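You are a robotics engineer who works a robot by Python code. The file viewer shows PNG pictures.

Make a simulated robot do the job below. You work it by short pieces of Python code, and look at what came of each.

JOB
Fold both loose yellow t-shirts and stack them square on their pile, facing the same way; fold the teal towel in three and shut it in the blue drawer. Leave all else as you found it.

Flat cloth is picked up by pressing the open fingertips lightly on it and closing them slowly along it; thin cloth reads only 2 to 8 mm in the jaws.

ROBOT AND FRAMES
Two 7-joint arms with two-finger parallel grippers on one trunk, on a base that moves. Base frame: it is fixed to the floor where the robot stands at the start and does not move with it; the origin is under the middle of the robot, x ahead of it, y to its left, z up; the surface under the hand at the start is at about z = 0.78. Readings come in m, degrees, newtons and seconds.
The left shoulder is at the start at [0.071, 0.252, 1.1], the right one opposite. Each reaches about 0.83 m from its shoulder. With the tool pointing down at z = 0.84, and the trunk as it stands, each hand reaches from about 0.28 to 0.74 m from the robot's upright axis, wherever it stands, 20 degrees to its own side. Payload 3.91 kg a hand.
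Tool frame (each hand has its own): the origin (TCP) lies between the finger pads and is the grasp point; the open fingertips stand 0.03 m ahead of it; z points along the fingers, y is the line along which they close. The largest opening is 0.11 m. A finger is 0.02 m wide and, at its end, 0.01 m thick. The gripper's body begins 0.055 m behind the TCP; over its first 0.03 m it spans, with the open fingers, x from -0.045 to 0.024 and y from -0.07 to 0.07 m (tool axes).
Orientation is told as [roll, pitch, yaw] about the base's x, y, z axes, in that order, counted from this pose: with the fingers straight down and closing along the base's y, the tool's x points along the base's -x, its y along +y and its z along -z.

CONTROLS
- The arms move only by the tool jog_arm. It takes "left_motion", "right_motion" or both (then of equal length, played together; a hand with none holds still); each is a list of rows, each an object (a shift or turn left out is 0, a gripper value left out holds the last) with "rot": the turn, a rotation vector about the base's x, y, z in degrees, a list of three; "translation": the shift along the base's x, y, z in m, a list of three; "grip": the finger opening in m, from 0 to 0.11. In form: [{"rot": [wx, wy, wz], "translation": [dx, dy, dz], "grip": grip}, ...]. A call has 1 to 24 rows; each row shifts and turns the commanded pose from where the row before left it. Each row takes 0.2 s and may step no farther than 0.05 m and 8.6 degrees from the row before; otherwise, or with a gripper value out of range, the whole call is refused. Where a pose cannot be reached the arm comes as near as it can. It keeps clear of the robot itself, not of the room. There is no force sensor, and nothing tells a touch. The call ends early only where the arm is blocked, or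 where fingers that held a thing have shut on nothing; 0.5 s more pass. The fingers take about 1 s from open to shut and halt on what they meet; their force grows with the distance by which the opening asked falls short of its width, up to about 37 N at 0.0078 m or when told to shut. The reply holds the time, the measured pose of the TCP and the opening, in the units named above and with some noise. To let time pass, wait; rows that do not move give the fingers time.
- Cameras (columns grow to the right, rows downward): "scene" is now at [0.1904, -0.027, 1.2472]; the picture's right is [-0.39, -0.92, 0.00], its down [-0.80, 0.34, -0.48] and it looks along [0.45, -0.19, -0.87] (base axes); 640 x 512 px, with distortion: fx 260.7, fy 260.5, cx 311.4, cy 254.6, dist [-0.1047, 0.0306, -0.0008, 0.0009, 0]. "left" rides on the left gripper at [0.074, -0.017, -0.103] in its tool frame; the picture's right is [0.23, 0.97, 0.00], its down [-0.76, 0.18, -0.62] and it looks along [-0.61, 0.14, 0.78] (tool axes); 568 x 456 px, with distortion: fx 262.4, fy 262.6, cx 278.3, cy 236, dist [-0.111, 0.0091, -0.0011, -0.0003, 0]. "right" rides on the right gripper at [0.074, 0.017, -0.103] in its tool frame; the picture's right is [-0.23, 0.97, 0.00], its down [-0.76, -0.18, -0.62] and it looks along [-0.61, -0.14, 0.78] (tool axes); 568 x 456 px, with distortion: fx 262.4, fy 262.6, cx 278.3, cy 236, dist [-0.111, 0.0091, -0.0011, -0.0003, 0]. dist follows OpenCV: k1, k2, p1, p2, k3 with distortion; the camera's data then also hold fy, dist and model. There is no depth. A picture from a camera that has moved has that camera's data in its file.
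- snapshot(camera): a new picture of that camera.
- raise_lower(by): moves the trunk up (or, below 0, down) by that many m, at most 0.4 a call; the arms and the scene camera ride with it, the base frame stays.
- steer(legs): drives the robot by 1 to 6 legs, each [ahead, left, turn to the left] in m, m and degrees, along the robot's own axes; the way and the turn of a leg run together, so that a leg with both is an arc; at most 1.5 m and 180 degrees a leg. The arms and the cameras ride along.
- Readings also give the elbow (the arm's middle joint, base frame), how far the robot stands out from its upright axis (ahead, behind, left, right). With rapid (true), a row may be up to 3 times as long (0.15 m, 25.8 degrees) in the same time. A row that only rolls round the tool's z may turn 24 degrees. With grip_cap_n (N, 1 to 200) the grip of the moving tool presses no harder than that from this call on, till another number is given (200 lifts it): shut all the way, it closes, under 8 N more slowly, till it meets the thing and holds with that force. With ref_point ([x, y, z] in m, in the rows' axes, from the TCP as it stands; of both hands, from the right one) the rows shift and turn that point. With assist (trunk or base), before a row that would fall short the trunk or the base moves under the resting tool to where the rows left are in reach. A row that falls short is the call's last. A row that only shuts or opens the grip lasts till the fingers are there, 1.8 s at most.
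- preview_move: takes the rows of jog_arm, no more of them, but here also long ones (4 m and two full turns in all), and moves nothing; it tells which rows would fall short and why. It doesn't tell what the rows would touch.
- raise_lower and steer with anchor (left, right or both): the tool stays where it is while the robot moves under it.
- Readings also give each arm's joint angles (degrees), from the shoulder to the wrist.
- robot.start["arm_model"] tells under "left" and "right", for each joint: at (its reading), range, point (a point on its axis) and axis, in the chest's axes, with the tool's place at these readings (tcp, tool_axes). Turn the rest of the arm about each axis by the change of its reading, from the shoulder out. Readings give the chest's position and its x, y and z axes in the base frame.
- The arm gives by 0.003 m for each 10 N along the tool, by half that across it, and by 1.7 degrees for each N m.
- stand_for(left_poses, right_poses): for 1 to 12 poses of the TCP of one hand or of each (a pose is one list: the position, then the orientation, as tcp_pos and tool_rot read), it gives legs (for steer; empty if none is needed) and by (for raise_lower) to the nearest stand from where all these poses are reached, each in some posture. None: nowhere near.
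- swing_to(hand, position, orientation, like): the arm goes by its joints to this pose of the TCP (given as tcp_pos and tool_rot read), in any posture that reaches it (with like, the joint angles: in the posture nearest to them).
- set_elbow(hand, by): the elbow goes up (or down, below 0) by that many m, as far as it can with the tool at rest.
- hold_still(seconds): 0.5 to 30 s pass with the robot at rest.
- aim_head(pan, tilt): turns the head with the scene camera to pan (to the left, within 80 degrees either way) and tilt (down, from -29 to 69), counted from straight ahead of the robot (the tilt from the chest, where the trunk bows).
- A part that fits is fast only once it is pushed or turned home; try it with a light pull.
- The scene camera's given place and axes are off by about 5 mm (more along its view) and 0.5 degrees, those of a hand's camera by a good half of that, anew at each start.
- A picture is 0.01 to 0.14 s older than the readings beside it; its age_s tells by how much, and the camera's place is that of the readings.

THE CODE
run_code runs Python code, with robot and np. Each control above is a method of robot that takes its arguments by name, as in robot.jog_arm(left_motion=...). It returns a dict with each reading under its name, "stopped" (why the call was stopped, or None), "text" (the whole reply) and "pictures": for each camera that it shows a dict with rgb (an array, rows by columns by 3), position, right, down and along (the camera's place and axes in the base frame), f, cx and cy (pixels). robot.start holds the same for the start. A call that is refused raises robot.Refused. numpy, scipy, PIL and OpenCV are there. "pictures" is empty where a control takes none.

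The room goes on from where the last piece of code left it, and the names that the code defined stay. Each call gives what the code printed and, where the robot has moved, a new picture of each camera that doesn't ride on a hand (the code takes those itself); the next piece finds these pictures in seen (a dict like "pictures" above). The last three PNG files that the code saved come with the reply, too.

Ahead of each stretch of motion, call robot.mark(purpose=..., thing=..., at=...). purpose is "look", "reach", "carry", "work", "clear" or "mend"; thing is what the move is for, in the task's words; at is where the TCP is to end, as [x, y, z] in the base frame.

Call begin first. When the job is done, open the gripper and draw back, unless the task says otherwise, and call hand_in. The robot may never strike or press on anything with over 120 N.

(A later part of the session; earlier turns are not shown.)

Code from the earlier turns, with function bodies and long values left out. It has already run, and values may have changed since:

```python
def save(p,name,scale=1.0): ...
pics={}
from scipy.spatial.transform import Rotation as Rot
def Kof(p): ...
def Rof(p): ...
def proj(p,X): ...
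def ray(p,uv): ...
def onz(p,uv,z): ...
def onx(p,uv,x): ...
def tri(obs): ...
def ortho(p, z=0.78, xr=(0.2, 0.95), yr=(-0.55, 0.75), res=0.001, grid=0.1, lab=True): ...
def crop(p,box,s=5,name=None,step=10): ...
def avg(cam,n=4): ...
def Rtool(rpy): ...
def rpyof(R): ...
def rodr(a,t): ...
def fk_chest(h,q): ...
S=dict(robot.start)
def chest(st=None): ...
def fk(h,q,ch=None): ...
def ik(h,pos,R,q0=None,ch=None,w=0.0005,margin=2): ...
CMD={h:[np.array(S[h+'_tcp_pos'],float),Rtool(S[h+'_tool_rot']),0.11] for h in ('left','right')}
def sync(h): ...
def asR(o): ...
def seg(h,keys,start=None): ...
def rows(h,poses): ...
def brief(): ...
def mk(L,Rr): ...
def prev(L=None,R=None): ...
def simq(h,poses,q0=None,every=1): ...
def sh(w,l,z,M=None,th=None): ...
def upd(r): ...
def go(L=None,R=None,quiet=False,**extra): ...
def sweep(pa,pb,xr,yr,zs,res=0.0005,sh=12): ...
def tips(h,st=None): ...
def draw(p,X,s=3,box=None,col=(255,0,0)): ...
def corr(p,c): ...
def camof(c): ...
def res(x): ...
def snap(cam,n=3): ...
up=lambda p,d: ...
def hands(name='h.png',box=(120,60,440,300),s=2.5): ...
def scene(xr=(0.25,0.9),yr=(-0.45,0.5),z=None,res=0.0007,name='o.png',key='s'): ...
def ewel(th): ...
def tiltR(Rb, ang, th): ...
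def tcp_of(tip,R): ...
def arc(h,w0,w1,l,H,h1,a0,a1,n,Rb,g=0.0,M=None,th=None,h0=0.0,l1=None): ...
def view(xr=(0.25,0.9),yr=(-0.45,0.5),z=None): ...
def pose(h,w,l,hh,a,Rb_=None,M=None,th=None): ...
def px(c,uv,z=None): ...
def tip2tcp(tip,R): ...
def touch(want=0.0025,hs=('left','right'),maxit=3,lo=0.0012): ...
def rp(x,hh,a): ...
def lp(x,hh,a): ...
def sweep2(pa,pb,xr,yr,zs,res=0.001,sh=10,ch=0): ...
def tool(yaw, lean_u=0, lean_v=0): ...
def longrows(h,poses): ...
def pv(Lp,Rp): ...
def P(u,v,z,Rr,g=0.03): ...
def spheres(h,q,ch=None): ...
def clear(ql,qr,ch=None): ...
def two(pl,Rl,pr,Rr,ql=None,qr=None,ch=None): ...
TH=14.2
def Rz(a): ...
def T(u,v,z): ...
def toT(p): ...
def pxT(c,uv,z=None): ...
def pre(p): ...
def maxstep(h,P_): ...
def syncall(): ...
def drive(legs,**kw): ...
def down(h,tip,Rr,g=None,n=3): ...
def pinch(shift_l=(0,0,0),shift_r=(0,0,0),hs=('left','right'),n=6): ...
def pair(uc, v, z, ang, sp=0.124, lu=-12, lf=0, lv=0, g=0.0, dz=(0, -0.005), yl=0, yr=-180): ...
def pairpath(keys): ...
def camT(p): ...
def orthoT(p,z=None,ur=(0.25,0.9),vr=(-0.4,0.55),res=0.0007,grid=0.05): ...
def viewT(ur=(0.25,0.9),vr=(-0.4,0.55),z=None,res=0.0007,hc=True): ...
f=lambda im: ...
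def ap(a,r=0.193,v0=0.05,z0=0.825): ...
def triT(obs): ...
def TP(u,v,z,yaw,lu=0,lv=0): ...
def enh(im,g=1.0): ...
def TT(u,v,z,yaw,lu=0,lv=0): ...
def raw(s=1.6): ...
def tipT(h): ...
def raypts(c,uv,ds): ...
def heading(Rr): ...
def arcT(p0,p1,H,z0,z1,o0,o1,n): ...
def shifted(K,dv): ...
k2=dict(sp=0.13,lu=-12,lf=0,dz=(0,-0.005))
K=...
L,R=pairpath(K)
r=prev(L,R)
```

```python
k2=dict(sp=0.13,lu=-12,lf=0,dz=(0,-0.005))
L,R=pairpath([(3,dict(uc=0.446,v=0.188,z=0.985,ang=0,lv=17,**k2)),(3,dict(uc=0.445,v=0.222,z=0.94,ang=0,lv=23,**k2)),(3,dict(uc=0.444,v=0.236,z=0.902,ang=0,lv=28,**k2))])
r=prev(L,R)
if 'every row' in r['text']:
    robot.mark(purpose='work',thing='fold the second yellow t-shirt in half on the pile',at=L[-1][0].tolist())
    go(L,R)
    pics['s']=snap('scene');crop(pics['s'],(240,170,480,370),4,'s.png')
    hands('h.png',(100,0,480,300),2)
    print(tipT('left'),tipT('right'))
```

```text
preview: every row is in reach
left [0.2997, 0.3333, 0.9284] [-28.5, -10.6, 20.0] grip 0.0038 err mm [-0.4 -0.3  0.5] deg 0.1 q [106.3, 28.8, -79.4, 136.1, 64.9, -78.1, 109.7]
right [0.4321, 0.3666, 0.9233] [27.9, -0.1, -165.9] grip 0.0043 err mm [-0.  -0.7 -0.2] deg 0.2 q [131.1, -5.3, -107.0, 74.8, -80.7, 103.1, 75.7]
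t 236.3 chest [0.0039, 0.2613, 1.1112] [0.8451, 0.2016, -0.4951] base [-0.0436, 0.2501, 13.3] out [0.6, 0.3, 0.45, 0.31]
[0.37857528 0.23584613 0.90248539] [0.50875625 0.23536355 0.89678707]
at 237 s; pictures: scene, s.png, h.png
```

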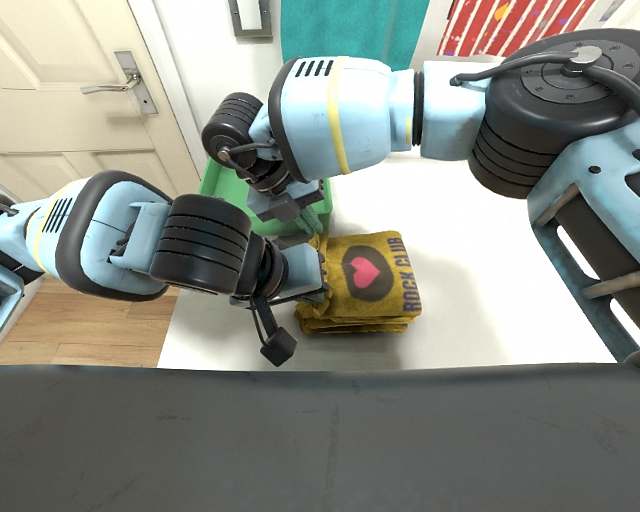

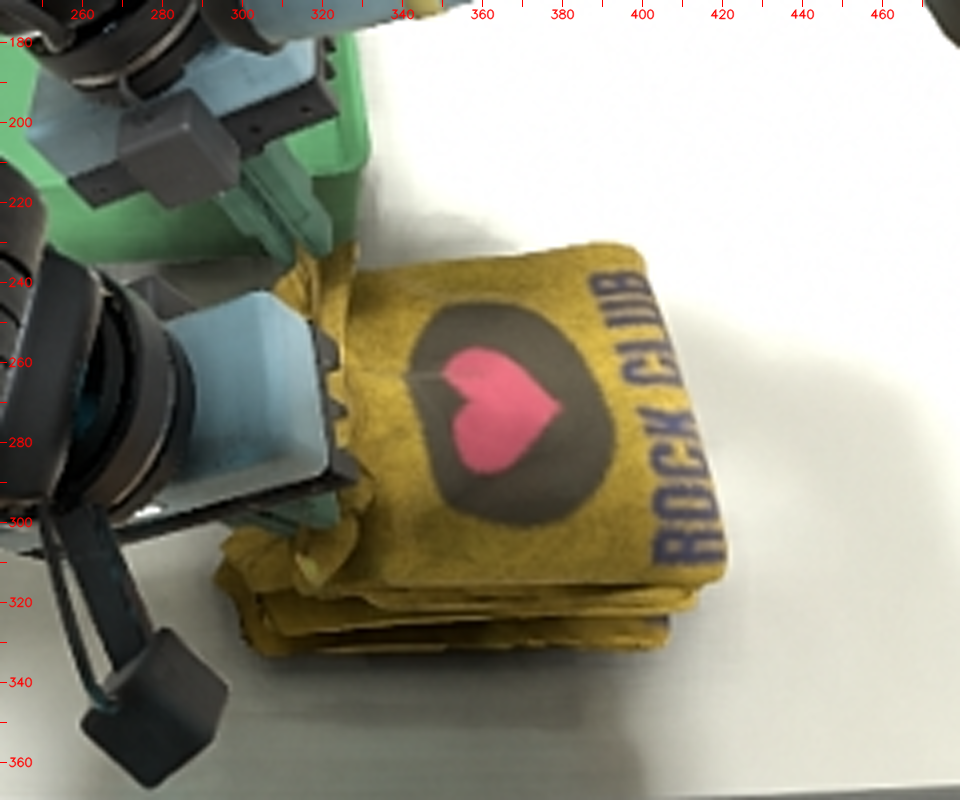

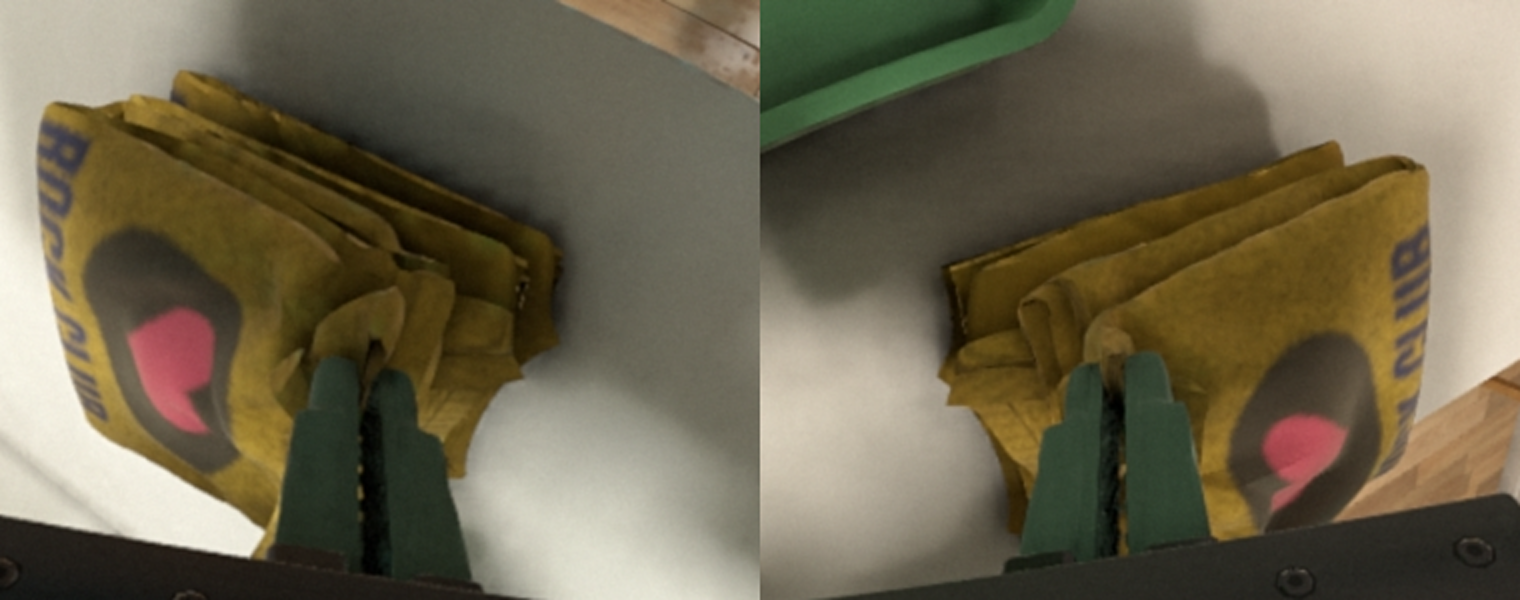

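```python
print('near fold corner',triT([('s',(421,311)),('l',(122.5,53))]))
print('far fold corner',triT([('s',(397,232)),('r',(432,83))]))
print('near fold corner shirt1',triT([('s',(413,319)),('l',(164,49))]))
print('pile corner',triT([('s',(406,329)),('l',(189,36))]))
print('near hem',triT([('s',(294,314)),('l',(361,189))]))
save(orthoT(pics['s'],0.865,(0.3,0.6),(-0.05,0.35),0.0005),'o.png')
```

```text
near fold corner (array([0.361, 0.068, 0.87 ]), [array([0.3, 1.1]), array([-0.1,  2.5])])
far fold corner (array([0.528, 0.074, 0.87 ]), [array([-0.2,  0.3]), array([ 0.8, -0.4])])
near fold corner shirt1 (array([0.365, 0.066, 0.826]), [array([0.2, 0.7]), array([-0.2,  1.5])])
pile corner (array([0.354, 0.074, 0.803]), [array([0.1, 0.8]), array([-0.3,  1.5])])
near hem (array([0.354, 0.272, 0.893]), [array([-0.6, -0.2]), array([-1.3, -1.4])])
at 237 s; pictures: o.png
```

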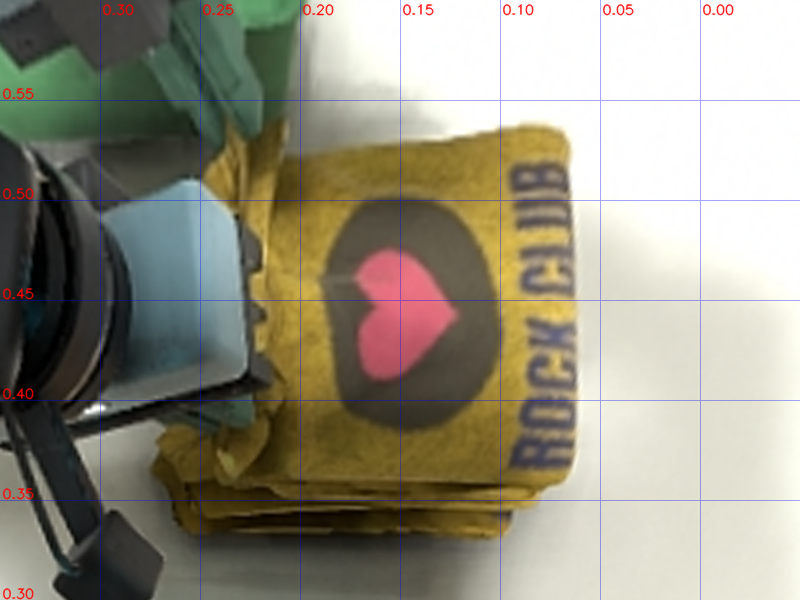

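```python
kk=dict(uc=0.445,ang=0,**k2)
L,R=pairpath([(3,dict(v=0.238,z=0.877,lv=30,**kk))])
r=prev(L,R)
if 'every row' in r['text']:
    go(L,R)
    pics['s']=snap('scene');save(orthoT(pics['s'],0.865,(0.3,0.6),(-0.05,0.35),0.0005),'o.png')
    hands('h.png',(100,0,480,300),2)
    print(tipT('left'),tipT('right'))
L,R=pairpath([(2,dict(v=0.244,z=0.877,lv=28,g=0.018,**kk)),(2,dict(v=0.249,z=0.877,lv=26,g=0.022,**kk)),(4,dict(v=0.285,z=0.884,lv=16,g=0.022,**kk)),(4,dict(v=0.30,z=0.935,lv=2,g=0.034,**kk))])
r=prev(L,R)
```

```text
preview: every row is in reach
left [0.2998, 0.3369, 0.9021] [-30.4, -10.4, 20.4] grip 0.0038 err mm [-0.6  0.3 -0.3] deg 0.2 q [103.2, 31.1, -82.3, 136.4, 59.8, -74.1, 108.7]
right [0.4329, 0.37, 0.8974] [29.9, -0.3, -165.5] grip 0.0043 err mm [ 0.5 -0.4 -0.6] deg 0.4 q [128.7, -7.5, -109.2, 72.1, -82.2, 102.7, 75.1]
t 241.2 chest [0.0041, 0.2615, 1.1101] [0.8444, 0.2014, -0.4964] base [-0.0436, 0.2501, 13.3] out [0.6, 0.3, 0.46, 0.31]
[0.379567   0.23847523 0.87664968] [0.51037876 0.23754607 0.87139345]
preview: every row is in reach
at 242 s; pictures: scene, o.png, h.png
```

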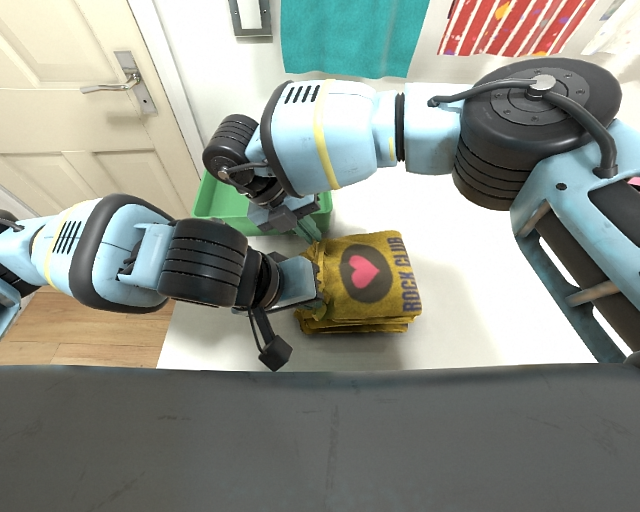

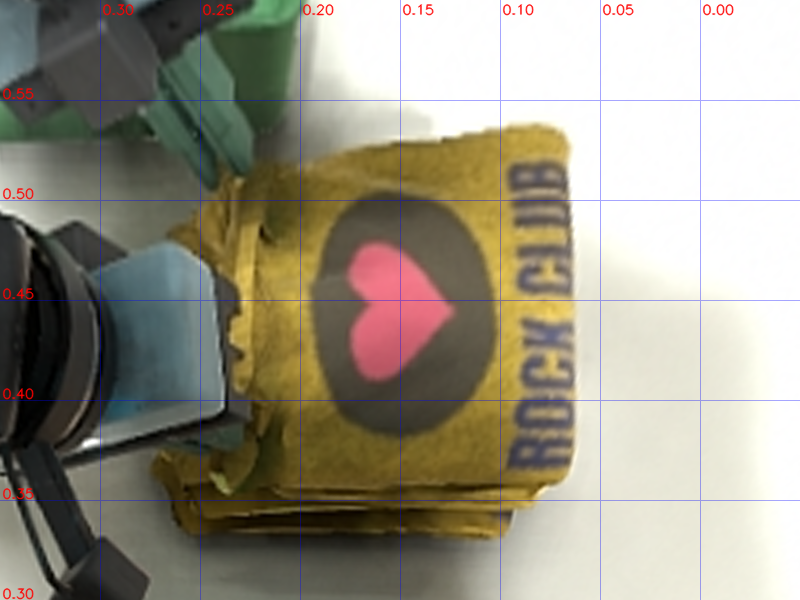

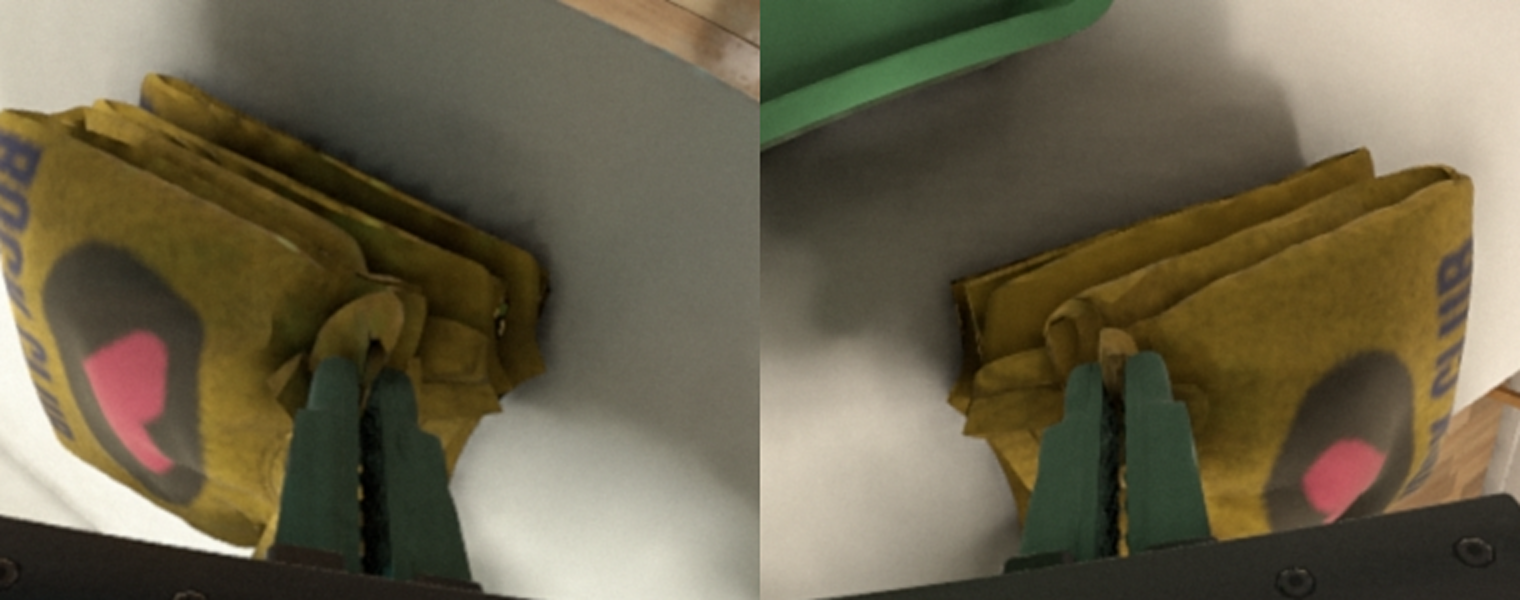

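```python
brief()
print(tipT('left'),tipT('right'))
print(CMD['left'][2],CMD['right'][2],len(L),len(R))
```

```text
left [0.2998, 0.3369, 0.9021] [-30.4, -10.4, 20.4] grip 0.0038 err mm [-0.6  0.3 -0.3] deg 0.2 q [103.2, 31.1, -82.3, 136.4, 59.8, -74.1, 108.7]
right [0.4329, 0.37, 0.8974] [29.9, -0.3, -165.5] grip 0.0043 err mm [ 0.5 -0.4 -0.6] deg 0.4 q [128.7, -7.5, -109.2, 72.1, -82.2, 102.7, 75.1]
t 241.2 chest [0.0041, 0.2615, 1.1101] [0.8444, 0.2014, -0.4964] base [-0.0436, 0.2501, 13.3] out [0.6, 0.3, 0.46, 0.31]
[0.379567   0.23847523 0.87664968] [0.51037876 0.23754607 0.87139345]
0.0 0.0 12 12
at 242 s; pictures: none, as the robot has not moved
```

```python
kk=dict(uc=0.445,ang=0,**k2)
L,R=pairpath([(2,dict(v=0.244,z=0.877,lv=28,g=0.018,**kk)),(2,dict(v=0.249,z=0.877,lv=26,g=0.022,**kk)),(4,dict(v=0.285,z=0.884,lv=16,g=0.022,**kk)),(4,dict(v=0.30,z=0.935,lv=2,g=0.034,**kk))])
r=prev(L,R)
if 'every row' in r['text']:
    robot.mark(purpose='clear',thing='second yellow t-shirt on the pile',at=L[-1][0].tolist())
    go(L,R)
    pics['s']=snap('scene');save(orthoT(pics['s'],0.865,(0.3,0.6),(-0.05,0.35),0.0005),'o.png')
    hands('h.png',(60,0,520,330),1.7)
    print(tipT('left'),tipT('right'))
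```

```text
preview: every row is in reach
left [0.2881, 0.3839, 0.9637] [-2.1, -12.0, 14.6] grip 0.0336 err mm [-0.4  0.4 -0.6] deg 0.1 q [120.3, 23.4, -80.4, 131.6, 84.8, -98.9, 107.9]
right [0.4206, 0.4171, 0.9595] [2.1, 0.1, -165.8] grip 0.0343 err mm [ 0.   0.1 -0.5] deg 0.1 q [130.2, 1.7, -95.1, 80.0, -79.4, 89.2, 76.8]
t 246.3 chest [0.0041, 0.2617, 1.1106] [0.8447, 0.2015, -0.4958] base [-0.0436, 0.2501, 13.3] out [0.6, 0.3, 0.42, 0.31]
[0.3797114  0.30044124 0.93437528] [0.51011875 0.30008006 0.92952019]
at 247 s; pictures: scene, o.png, h.png
```

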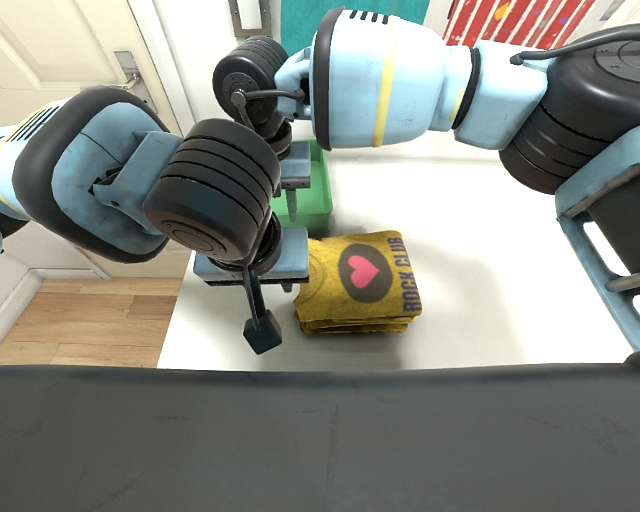

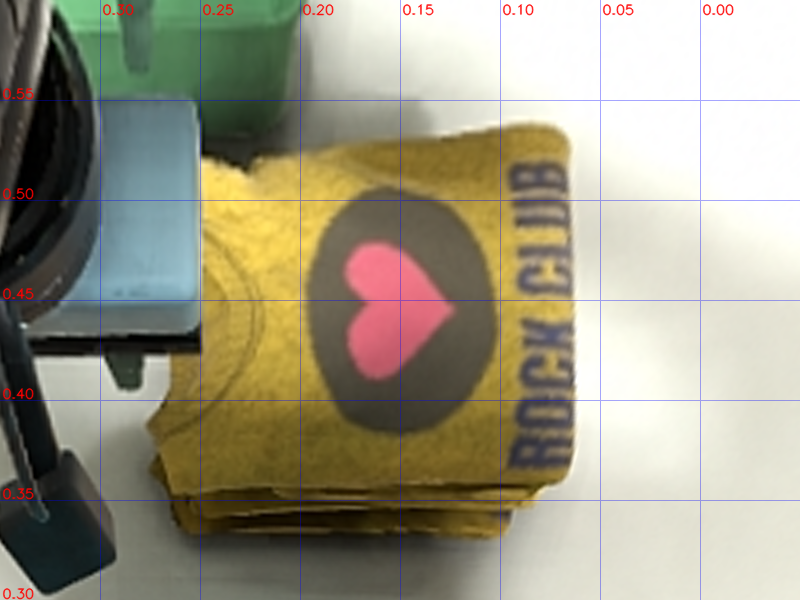

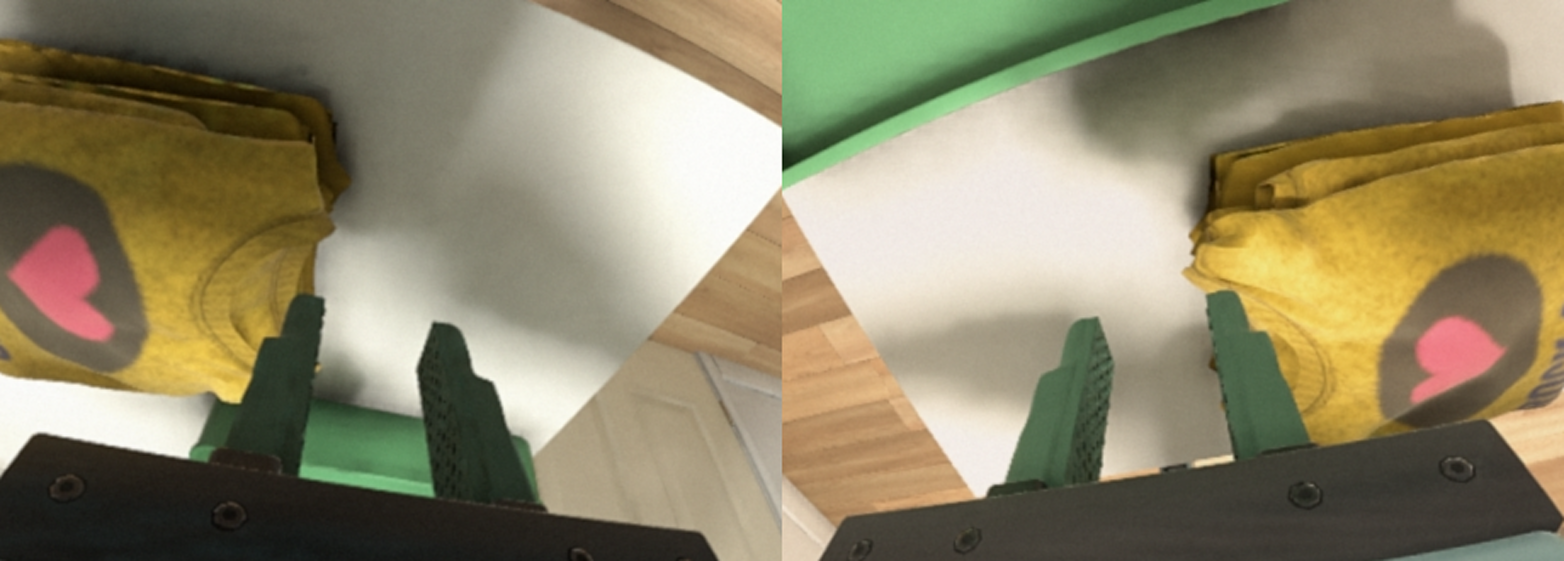

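```python
print(list(pics.keys()))
for k in pics:
    p=pics[k]
    try: print(k, np.round(toT(np.array(p['position'])),3), np.round(p['along'],2))
    except Exception as e: print(k,e)
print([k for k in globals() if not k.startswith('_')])
```

```text
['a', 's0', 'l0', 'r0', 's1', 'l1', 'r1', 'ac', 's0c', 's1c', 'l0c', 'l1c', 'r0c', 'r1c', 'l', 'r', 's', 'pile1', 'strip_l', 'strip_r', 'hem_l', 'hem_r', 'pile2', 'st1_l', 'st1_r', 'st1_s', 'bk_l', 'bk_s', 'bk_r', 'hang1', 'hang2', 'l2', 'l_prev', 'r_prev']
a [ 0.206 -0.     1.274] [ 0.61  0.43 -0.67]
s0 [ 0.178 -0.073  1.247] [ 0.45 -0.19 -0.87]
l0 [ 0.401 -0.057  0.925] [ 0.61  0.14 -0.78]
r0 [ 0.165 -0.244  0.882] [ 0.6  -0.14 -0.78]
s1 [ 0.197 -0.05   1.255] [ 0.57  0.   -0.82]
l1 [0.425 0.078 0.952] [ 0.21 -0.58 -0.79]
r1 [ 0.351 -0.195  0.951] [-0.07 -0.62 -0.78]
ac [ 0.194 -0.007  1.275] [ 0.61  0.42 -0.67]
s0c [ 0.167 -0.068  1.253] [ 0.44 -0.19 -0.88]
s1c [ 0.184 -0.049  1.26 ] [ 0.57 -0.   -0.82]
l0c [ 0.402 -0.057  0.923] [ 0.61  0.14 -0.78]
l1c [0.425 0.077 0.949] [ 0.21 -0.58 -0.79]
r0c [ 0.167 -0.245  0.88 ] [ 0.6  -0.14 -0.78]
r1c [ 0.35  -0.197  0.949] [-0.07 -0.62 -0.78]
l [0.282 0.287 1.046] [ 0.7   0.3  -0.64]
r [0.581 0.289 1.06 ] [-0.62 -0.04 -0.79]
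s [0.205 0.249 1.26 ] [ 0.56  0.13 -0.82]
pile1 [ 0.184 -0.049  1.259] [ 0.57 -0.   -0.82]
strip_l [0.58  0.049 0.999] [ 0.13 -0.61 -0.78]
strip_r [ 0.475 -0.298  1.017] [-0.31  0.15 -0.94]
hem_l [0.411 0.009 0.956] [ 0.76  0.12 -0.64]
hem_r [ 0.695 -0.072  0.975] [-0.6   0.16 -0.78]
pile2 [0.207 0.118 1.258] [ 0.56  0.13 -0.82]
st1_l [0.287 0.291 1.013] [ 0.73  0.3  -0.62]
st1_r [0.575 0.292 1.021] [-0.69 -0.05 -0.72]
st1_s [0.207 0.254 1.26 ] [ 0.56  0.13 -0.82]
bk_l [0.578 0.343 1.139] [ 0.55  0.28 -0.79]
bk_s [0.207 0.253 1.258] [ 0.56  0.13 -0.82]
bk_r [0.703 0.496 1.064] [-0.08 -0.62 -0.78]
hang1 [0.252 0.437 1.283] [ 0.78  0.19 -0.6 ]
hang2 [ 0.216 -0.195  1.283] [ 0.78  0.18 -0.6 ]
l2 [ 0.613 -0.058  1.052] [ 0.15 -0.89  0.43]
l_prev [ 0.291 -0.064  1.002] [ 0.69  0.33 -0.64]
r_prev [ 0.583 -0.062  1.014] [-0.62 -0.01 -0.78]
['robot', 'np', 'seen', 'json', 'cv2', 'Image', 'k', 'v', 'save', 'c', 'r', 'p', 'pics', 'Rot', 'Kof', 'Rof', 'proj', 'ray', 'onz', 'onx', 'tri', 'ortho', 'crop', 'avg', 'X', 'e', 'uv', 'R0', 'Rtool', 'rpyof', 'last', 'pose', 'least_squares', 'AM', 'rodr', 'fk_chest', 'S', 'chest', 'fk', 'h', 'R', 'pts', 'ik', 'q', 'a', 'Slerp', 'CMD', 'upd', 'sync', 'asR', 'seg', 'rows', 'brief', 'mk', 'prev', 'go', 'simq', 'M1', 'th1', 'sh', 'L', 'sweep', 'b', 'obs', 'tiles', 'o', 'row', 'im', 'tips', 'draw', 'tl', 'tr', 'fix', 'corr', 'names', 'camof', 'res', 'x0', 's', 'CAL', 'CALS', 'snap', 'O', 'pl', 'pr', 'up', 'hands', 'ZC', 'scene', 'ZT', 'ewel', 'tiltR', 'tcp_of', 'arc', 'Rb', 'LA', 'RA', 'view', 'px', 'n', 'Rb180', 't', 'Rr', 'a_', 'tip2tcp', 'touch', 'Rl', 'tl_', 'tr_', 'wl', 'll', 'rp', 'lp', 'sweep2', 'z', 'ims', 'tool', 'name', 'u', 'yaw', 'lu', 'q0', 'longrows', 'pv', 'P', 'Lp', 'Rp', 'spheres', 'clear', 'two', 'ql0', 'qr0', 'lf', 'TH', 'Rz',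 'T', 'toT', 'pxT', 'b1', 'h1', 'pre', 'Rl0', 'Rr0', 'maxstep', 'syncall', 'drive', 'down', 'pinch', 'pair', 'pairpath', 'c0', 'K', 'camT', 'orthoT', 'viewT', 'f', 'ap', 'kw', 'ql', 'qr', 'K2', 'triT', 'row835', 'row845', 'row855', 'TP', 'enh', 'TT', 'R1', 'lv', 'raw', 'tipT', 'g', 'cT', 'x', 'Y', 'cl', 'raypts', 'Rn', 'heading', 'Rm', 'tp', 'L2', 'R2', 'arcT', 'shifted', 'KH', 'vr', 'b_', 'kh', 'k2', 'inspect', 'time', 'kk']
at 247 s; pictures: none, as the robot has not moved
```

```python
save(pics['hang1'],'a.png',1.6);save(pics['hang2'],'b.png',1.6);save(pics['r0c'],'c.png',1.8)
```

```text
at 247 s; pictures: a.png, b.png, c.png
```

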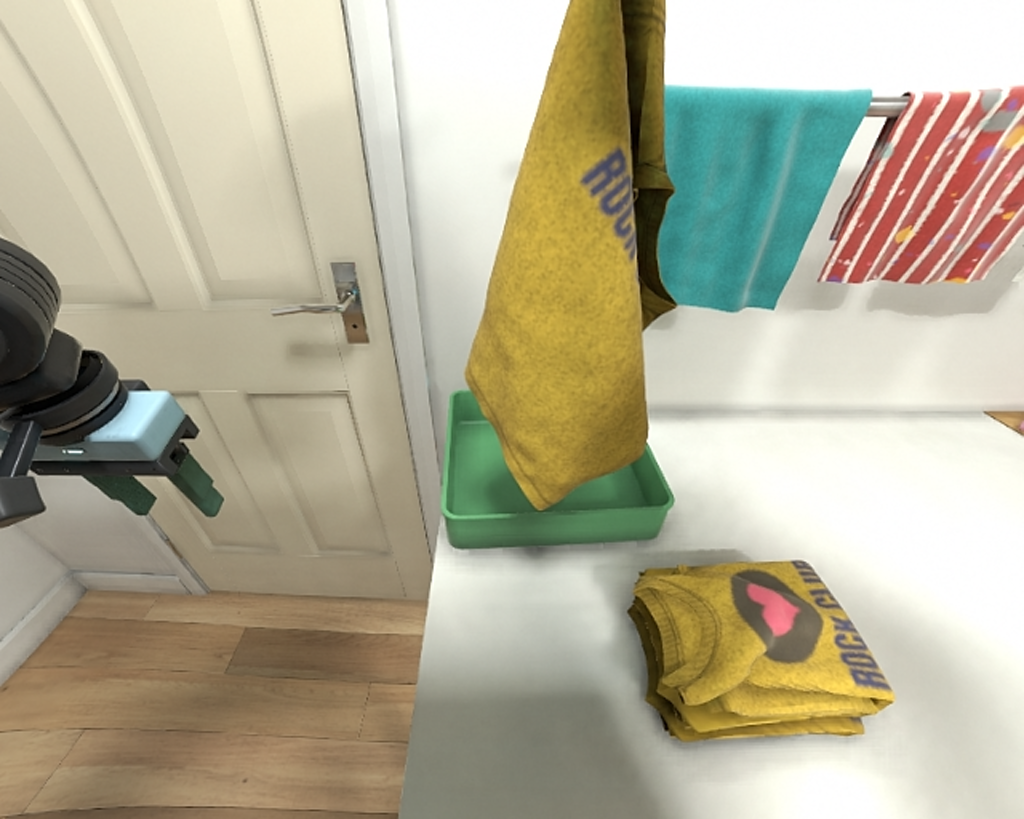

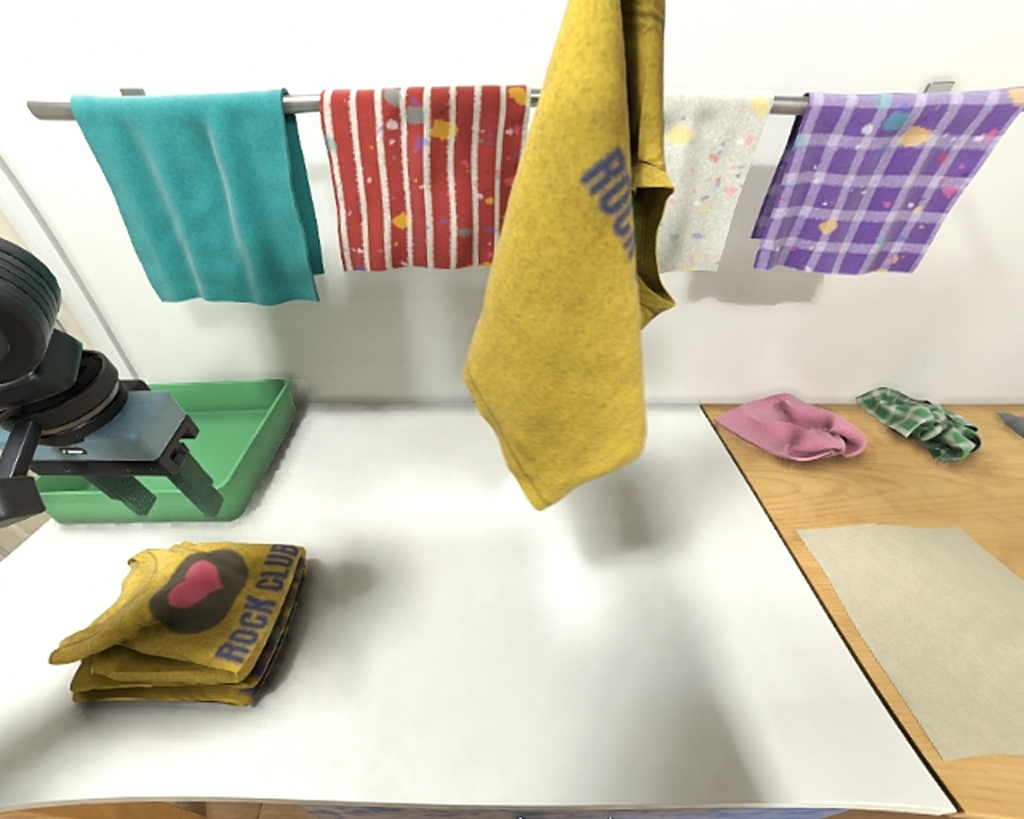

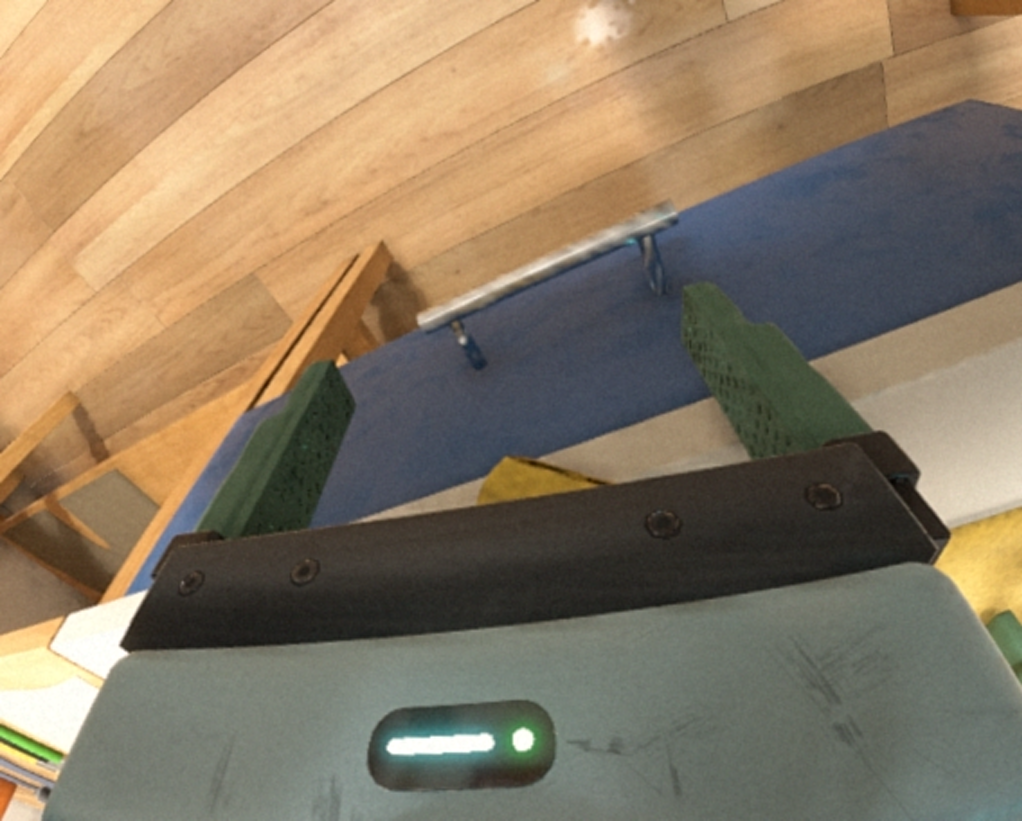

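```python
save(pics['ac'],'a.png',1.6);save(pics['s1c'],'b.png',1.6);save(pics['s0c'],'c.png',1.6)
```

```text
at 247 s; pictures: a.png, b.png, c.png
```

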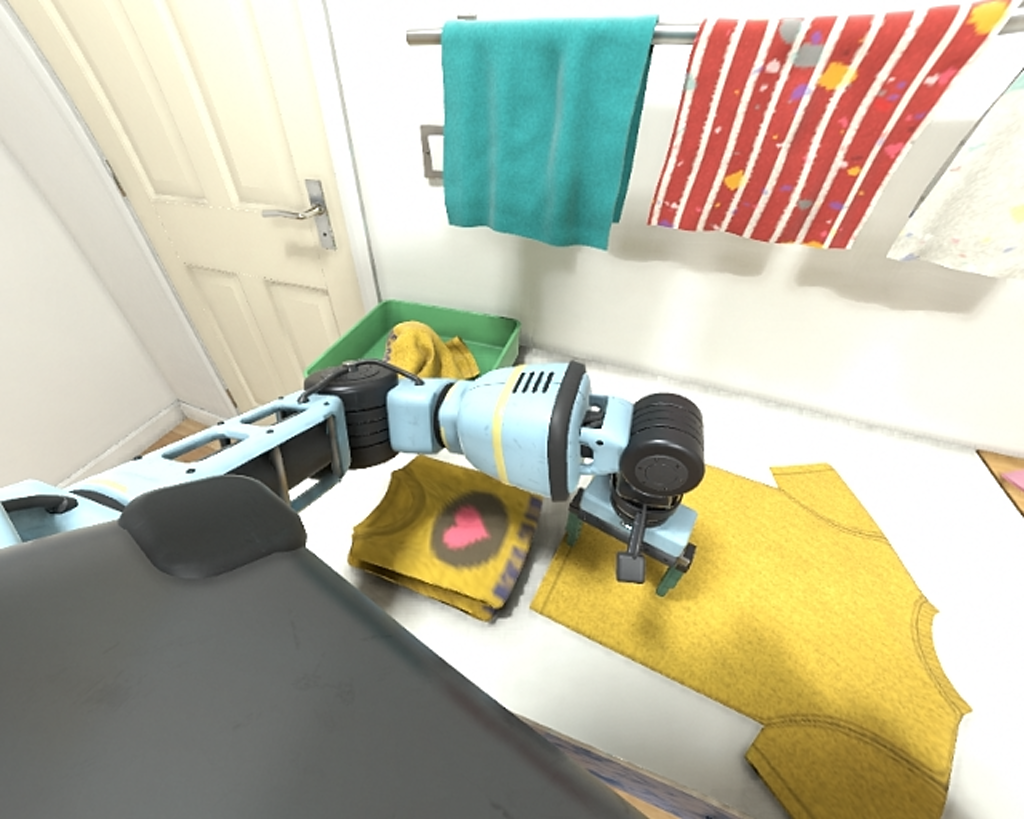

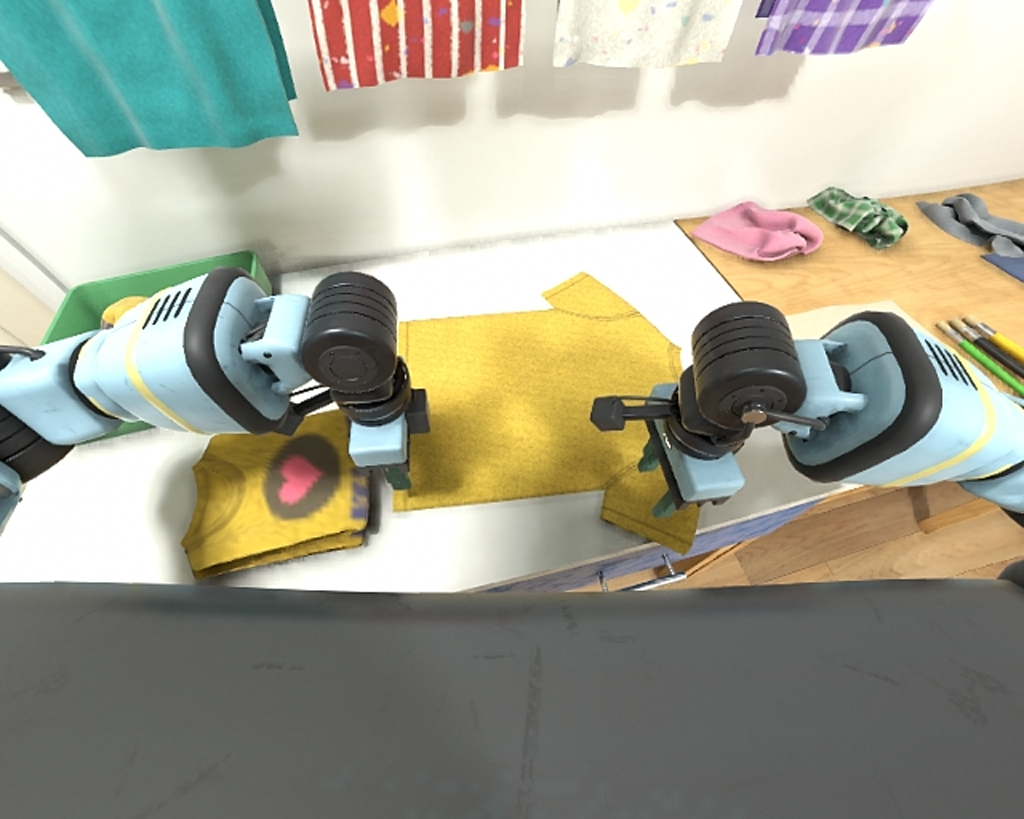

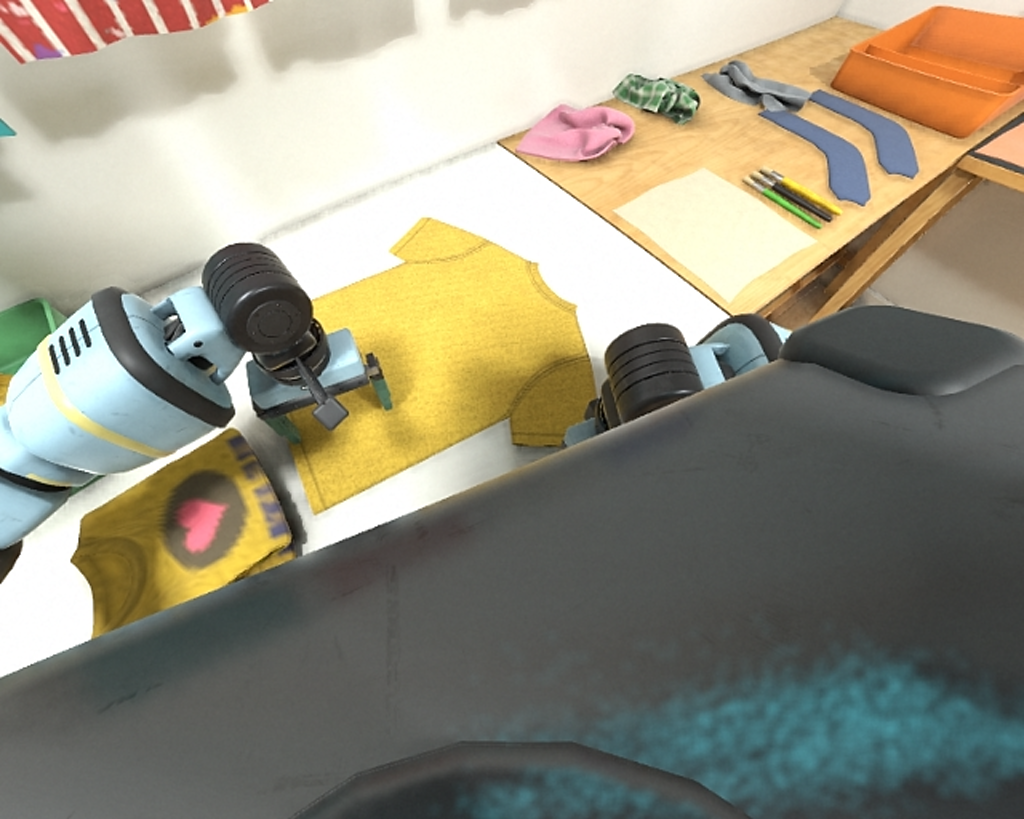

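```python
d=lambda x,y,s=1.6:(x/s,y/s)
print('front BR',triT([('hang2',d(319,300)),('ac',d(607,249)),('s1c',d(298,135)),('hang1',d(773,309))]))
print('front BL',triT([('hang2',d(162,301)),('ac',d(448,223)),('s1c',d(86,156))]))
print('back BR',triT([('hang2',d(324,273)),('ac',d(619,221)),('s1c',d(296,98))]))
print('top R',triT([('hang2',d(285,90)),('ac',d(657,17)),('hang1',d(871,91))]))
print('top L',triT([('hang2',d(73,97)),('ac',d(443,21))]))
print('rail end',triT([('hang2',d(30,108)),('ac',d(408,37))]))
print('red BL',triT([('hang2',d(344,270)),('ac',d(648,224)),('s1c',d(327,90)),('hang1',d(820,281))]))
print('red TL',triT([('hang2',d(321,91)),('ac',d(703,20)),('hang1',d(908,94))]))
print('handle right end',triT([('s1c',d(685,576)),('r0c',d(421,322,1.8))]))
print('post right base',triT([('s1c',d(665,556)),('r0c',d(479,364,1.8))]))
print('post left base',triT([('s1c',d(601,573)),('r0c',d(660,290,1.8))]))
crop(pics['s1c'],(280,290,540,380),4,'a.png')
crop(pics['hang2'],(0,30,260,230),4,'b.png')
```

```text
front BR (array([0.771, 0.049, 1.061]), [array([-0.1,  0.5]), array([-0. ,  0.3]), array([-0. , -0.8]), array([-0.1, -0.2])])
front BL (array([0.78 , 0.293, 1.066]), [array([0.2, 0. ]), array([0.4, 0.1]), array([-1., -0.])])
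back BR (array([0.794, 0.042, 1.093]), [array([0.1, 0.1]), array([-0.2,  0.4]), array([-0.2, -0.7])])
top R (array([0.774, 0.033, 1.308]), [array([-1.1,  0.5]), array([ 1.7, -0.4]), array([-0.6, -0.1])])
top L (array([0.791, 0.287, 1.309]), [array([-0.1, -0.2]), array([0. , 0.2])])
rail end (array([0.78 , 0.331, 1.296]), [array([0.7, 1. ]), array([-0.1, -0.8])])
red BL (array([0.765, 0.002, 1.104]), [array([0. , 0.7]), array([ 0.4, -0.2]), array([-0.4, -0.4]), array([-0.1, -0.2])])
red TL (array([ 0.773, -0.009,  1.306]), [array([0.1, 0.4]), array([ 0. , -0.2]), array([ 0.1, -0.3])])
handle right end (array([ 0.241, -0.327,  0.671]), [array([-0.6,  0.5]), array([-1.2,  1.6])])
post right base (array([ 0.274, -0.313,  0.672]), [array([-0.4,  0.4]), array([-0.8,  1.1])])
post left base (array([ 0.277, -0.217,  0.671]), [array([-0.1,  0.4]), array([-0.3,  1. ])])
at 247 s; pictures: a.png, b.png
```

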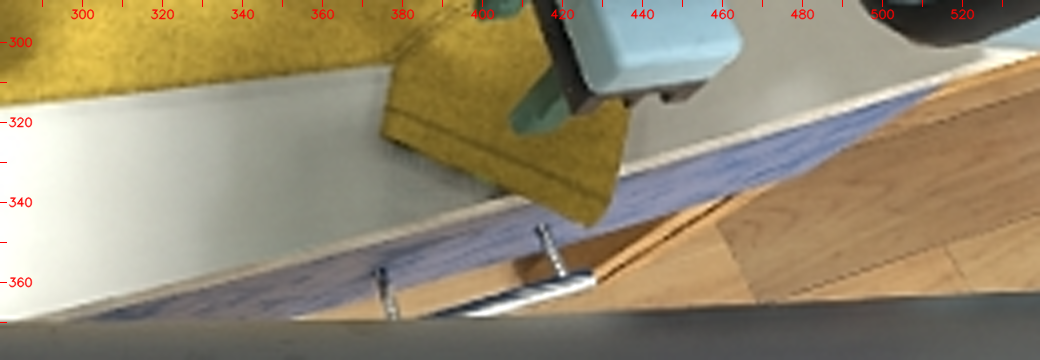

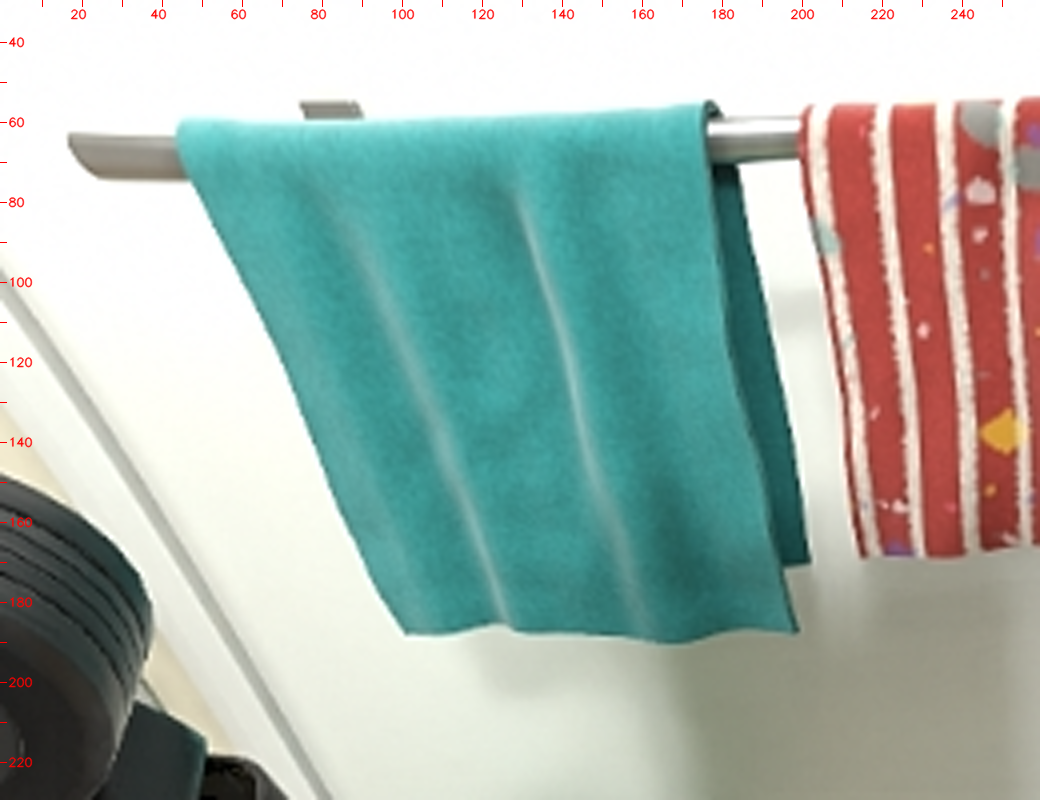

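```python
def tool2(yaw,lu=0,lv=0):
    return Rot.from_rotvec([0,np.radians(lu),0]).as_matrix()@Rot.from_rotvec([-np.radians(lv),0,0]).as_matrix()@Rtool([0,0,yaw])
def T2(u,v,z,yaw,lu=0,lv=0):
    Rr=Rz(TH)@tool2(yaw,lu,lv); return tcp_of(T(u,v,z),Rr),Rr
print(tool2(-90,-140,45).round(2))
for h,v,s,yaws in (('left',0.27,1,(-90,90)),('right',0.072,-1,(-90,90))):
    for yw in yaws:
        print('=====',h,yw)
        P=seg(h,[(10,*T2(0.52,v+s*0.06,1.0,yw,-40,s*25),0.05),(10,*T2(0.70,v+s*0.06,1.03,yw,-110,s*40),0.05),(5,*T2(0.775,v,1.088,yw,-140,s*40),0.05)])
        q=simq(h,P,every=3)
        p,Rq,pts=fk(h,q); print('elbow',toT(pts[3]).round(3),'wrist',toT(pts[5]).round(3))
```

```text
[[ 0.45 -0.77  0.45]
 [ 0.71  0.   -0.71]
 [ 0.54  0.64  0.54]]
===== left -90
0 [0.3   0.391 0.97 ] [  1. -16.   5.] [122.  24. -81. 132.  82. -99.  98.] 0.0 0.0
3 [0.334 0.412 0.987] [ 13. -25. -26.] [126.  30. -84. 134.  72. -94.  66.] 0.0 0.0
6 [0.369 0.434 1.004] [ 29. -26. -60.] [128.  38. -87. 135.  63. -82.  32.] 0.0 0.0
9 [0.403 0.455 1.021] [ 43. -19. -92.] [128.  47. -88. 132.  62. -64.  -6.] 0.0 0.0
12 [0.454 0.47  1.021] [  63.  -12. -103.] [120.  50. -90. 129.  34. -52.  -8.] 0.0 0.0
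15 [0.504 0.485 1.022] [  82.   -3. -110.] [108.  49. -86. 120.   3. -38.  -7.] 0.0 0.0
18 [0.555 0.5   1.022] [ 100.    9. -114.] [ 86.  42. -65. 104. -34. -16.  -1.] 0.0 0.0
21 [0.61  0.49  1.041] [ 116.   20. -111.] [ 71.  15. -29.  83. -48.  15. -25.] 0.0 0.0
24 [0.666 0.467 1.07 ] [ 132.   29. -104.] [ 81.  -3. -12.  52. -43.  42. -60.] 0.0 0.0
elbow [0.367 0.474 0.918] wrist [0.667 0.411 0.959]
===== left 90
0 [0.3   0.391 0.97 ] [ -8. -12.  23.] [119.  27. -78. 132.  83. -96. 112.] 0.0 0.0
3 [0.334 0.412 0.987] [-23.  -6.  46.] [115.  35. -73. 132.  78. -89. 126.] 0.0 0.0
6 [0.369 0.434 1.004] [-35.   5.  68.] [111.  41. -68. 132.  70. -82. 144.] 0.0 0.0
9 [0.403 0.455 1.021] [-43.  19.  88.] [106.  44. -64. 132.  59. -78. 165.] 0.0 0.0
12 [0.454 0.47  1.021] [-63.  12.  77.] [ 99.  47. -66. 129.  36. -61. 157.] 0.0 0.0
15 [0.504 0.485 1.022] [-82.   3.  70.] [ 91.  46. -65. 120.  13. -39. 152.] 0.0 0.0
18 [0.555 0.5   1.022] [-100.   -9.   66.] [ 78.  38. -53. 104. -11. -13. 149.] 0.0 0.0
21 [0.61  0.49  1.041] [-116.  -20.   69.] [ 74.  20. -36.  83. -22.  12. 134.] 0.0 0.0
24 [0.666 0.467 1.07 ] [-132.  -29.   76.] [ 83.   2. -25.  52. -23.  39. 112.] 0.0 0.0
elbow [0.373 0.501 0.925] wrist [0.667 0.411 0.959]
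===== right -90
0 [0.427 0.388 0.966] [   3.    5. -156.] [132.   7. -96.  89. -83.  88.  71.] 0.0 0.0
3 [0.447 0.299 0.984] [  13.   17. -126.] [136.  26. -98. 113. -97.  82.  49.] 0.0 0.0
6 [0.467 0.211 1.003] [ 27.  22. -93.] [ 138.   50. -100.  129. -109.   69.   16.] 0.0 0.0
9 [0.487 0.123 1.021] [ 43.  19. -59.] [ 138.   75. -100.  130.  -99.   50.  -38.] 0.0 0.0
12 [0.539 0.134 1.021] [ 63.  12. -49.] [ 130.   75. -101.  126. -122.   29.  -38.] 0.0 0.0
15 [0.591 0.145 1.022] [ 82.   3. -42.] [ 103.   70.  -80.  116. -159.   11.  -24.] 0.0 0.0
18 [0.642 0.156 1.022] [100.  -9. -38.] [  78.   57.  -52.   98. -162.   -9.  -47.] 0.0 0.0
21 [0.685 0.191 1.041] [116. -20. -40.] [  82.   42.  -51.   78. -162.  -27.  -64.] 0.0 0.0
24 [0.724 0.238 1.07 ] [132. -29. -47.] [  93.   26.  -55.   50. -162.  -50.  -75.] 0.0 0.0
elbow [ 0.364 -0.128  0.975] wrist [ 0.667 -0.069  0.959]
===== right 90
0 [0.427 0.388 0.966] [  -3.    1. -173.] [130.  10. -94.  89. -80.  85.  85.] 0.0 0.0
3 [0.447 0.299 0.984] [-18.  -0. 163.] [130.  33. -91. 109. -86.  74. 107.] 0.0 0.0
6 [0.467 0.211 1.003] [-32.  -7. 141.] [128.  55. -88. 123. -93.  63. 124.] 0.0 0.0
9 [0.487 0.123 1.021] [-43. -19. 121.] [ 126.   75.  -86.  130. -100.   53.  141.] 0.0 0.0
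12 [0.539 0.134 1.021] [-63. -12. 131.] [ 118.   75.  -88.  126. -121.   32.  139.] 0.0 0.0
15 [0.591 0.145 1.022] [-82.  -3. 138.] [  98.   70.  -74.  116. -152.   12.  147.] 0.0 0.0
18 [0.642 0.156 1.022] [-100.    9.  142.] [  78.   57.  -52.   98. -162.   -9.  133.] 0.0 0.0
21 [0.685 0.191 1.041] [-116.   20.  140.] [  82.   42.  -51.   78. -162.  -27.  116.] 0.0 0.0
24 [0.724 0.238 1.07 ] [-132.   29.  133.] [  93.   26.  -55.   50. -162.  -50.  105.] 0.0 0.0
elbow [ 0.364 -0.128  0.975] wrist [ 0.667 -0.069  0.959]
at 247 s; pictures: none, as the robot has not moved
```

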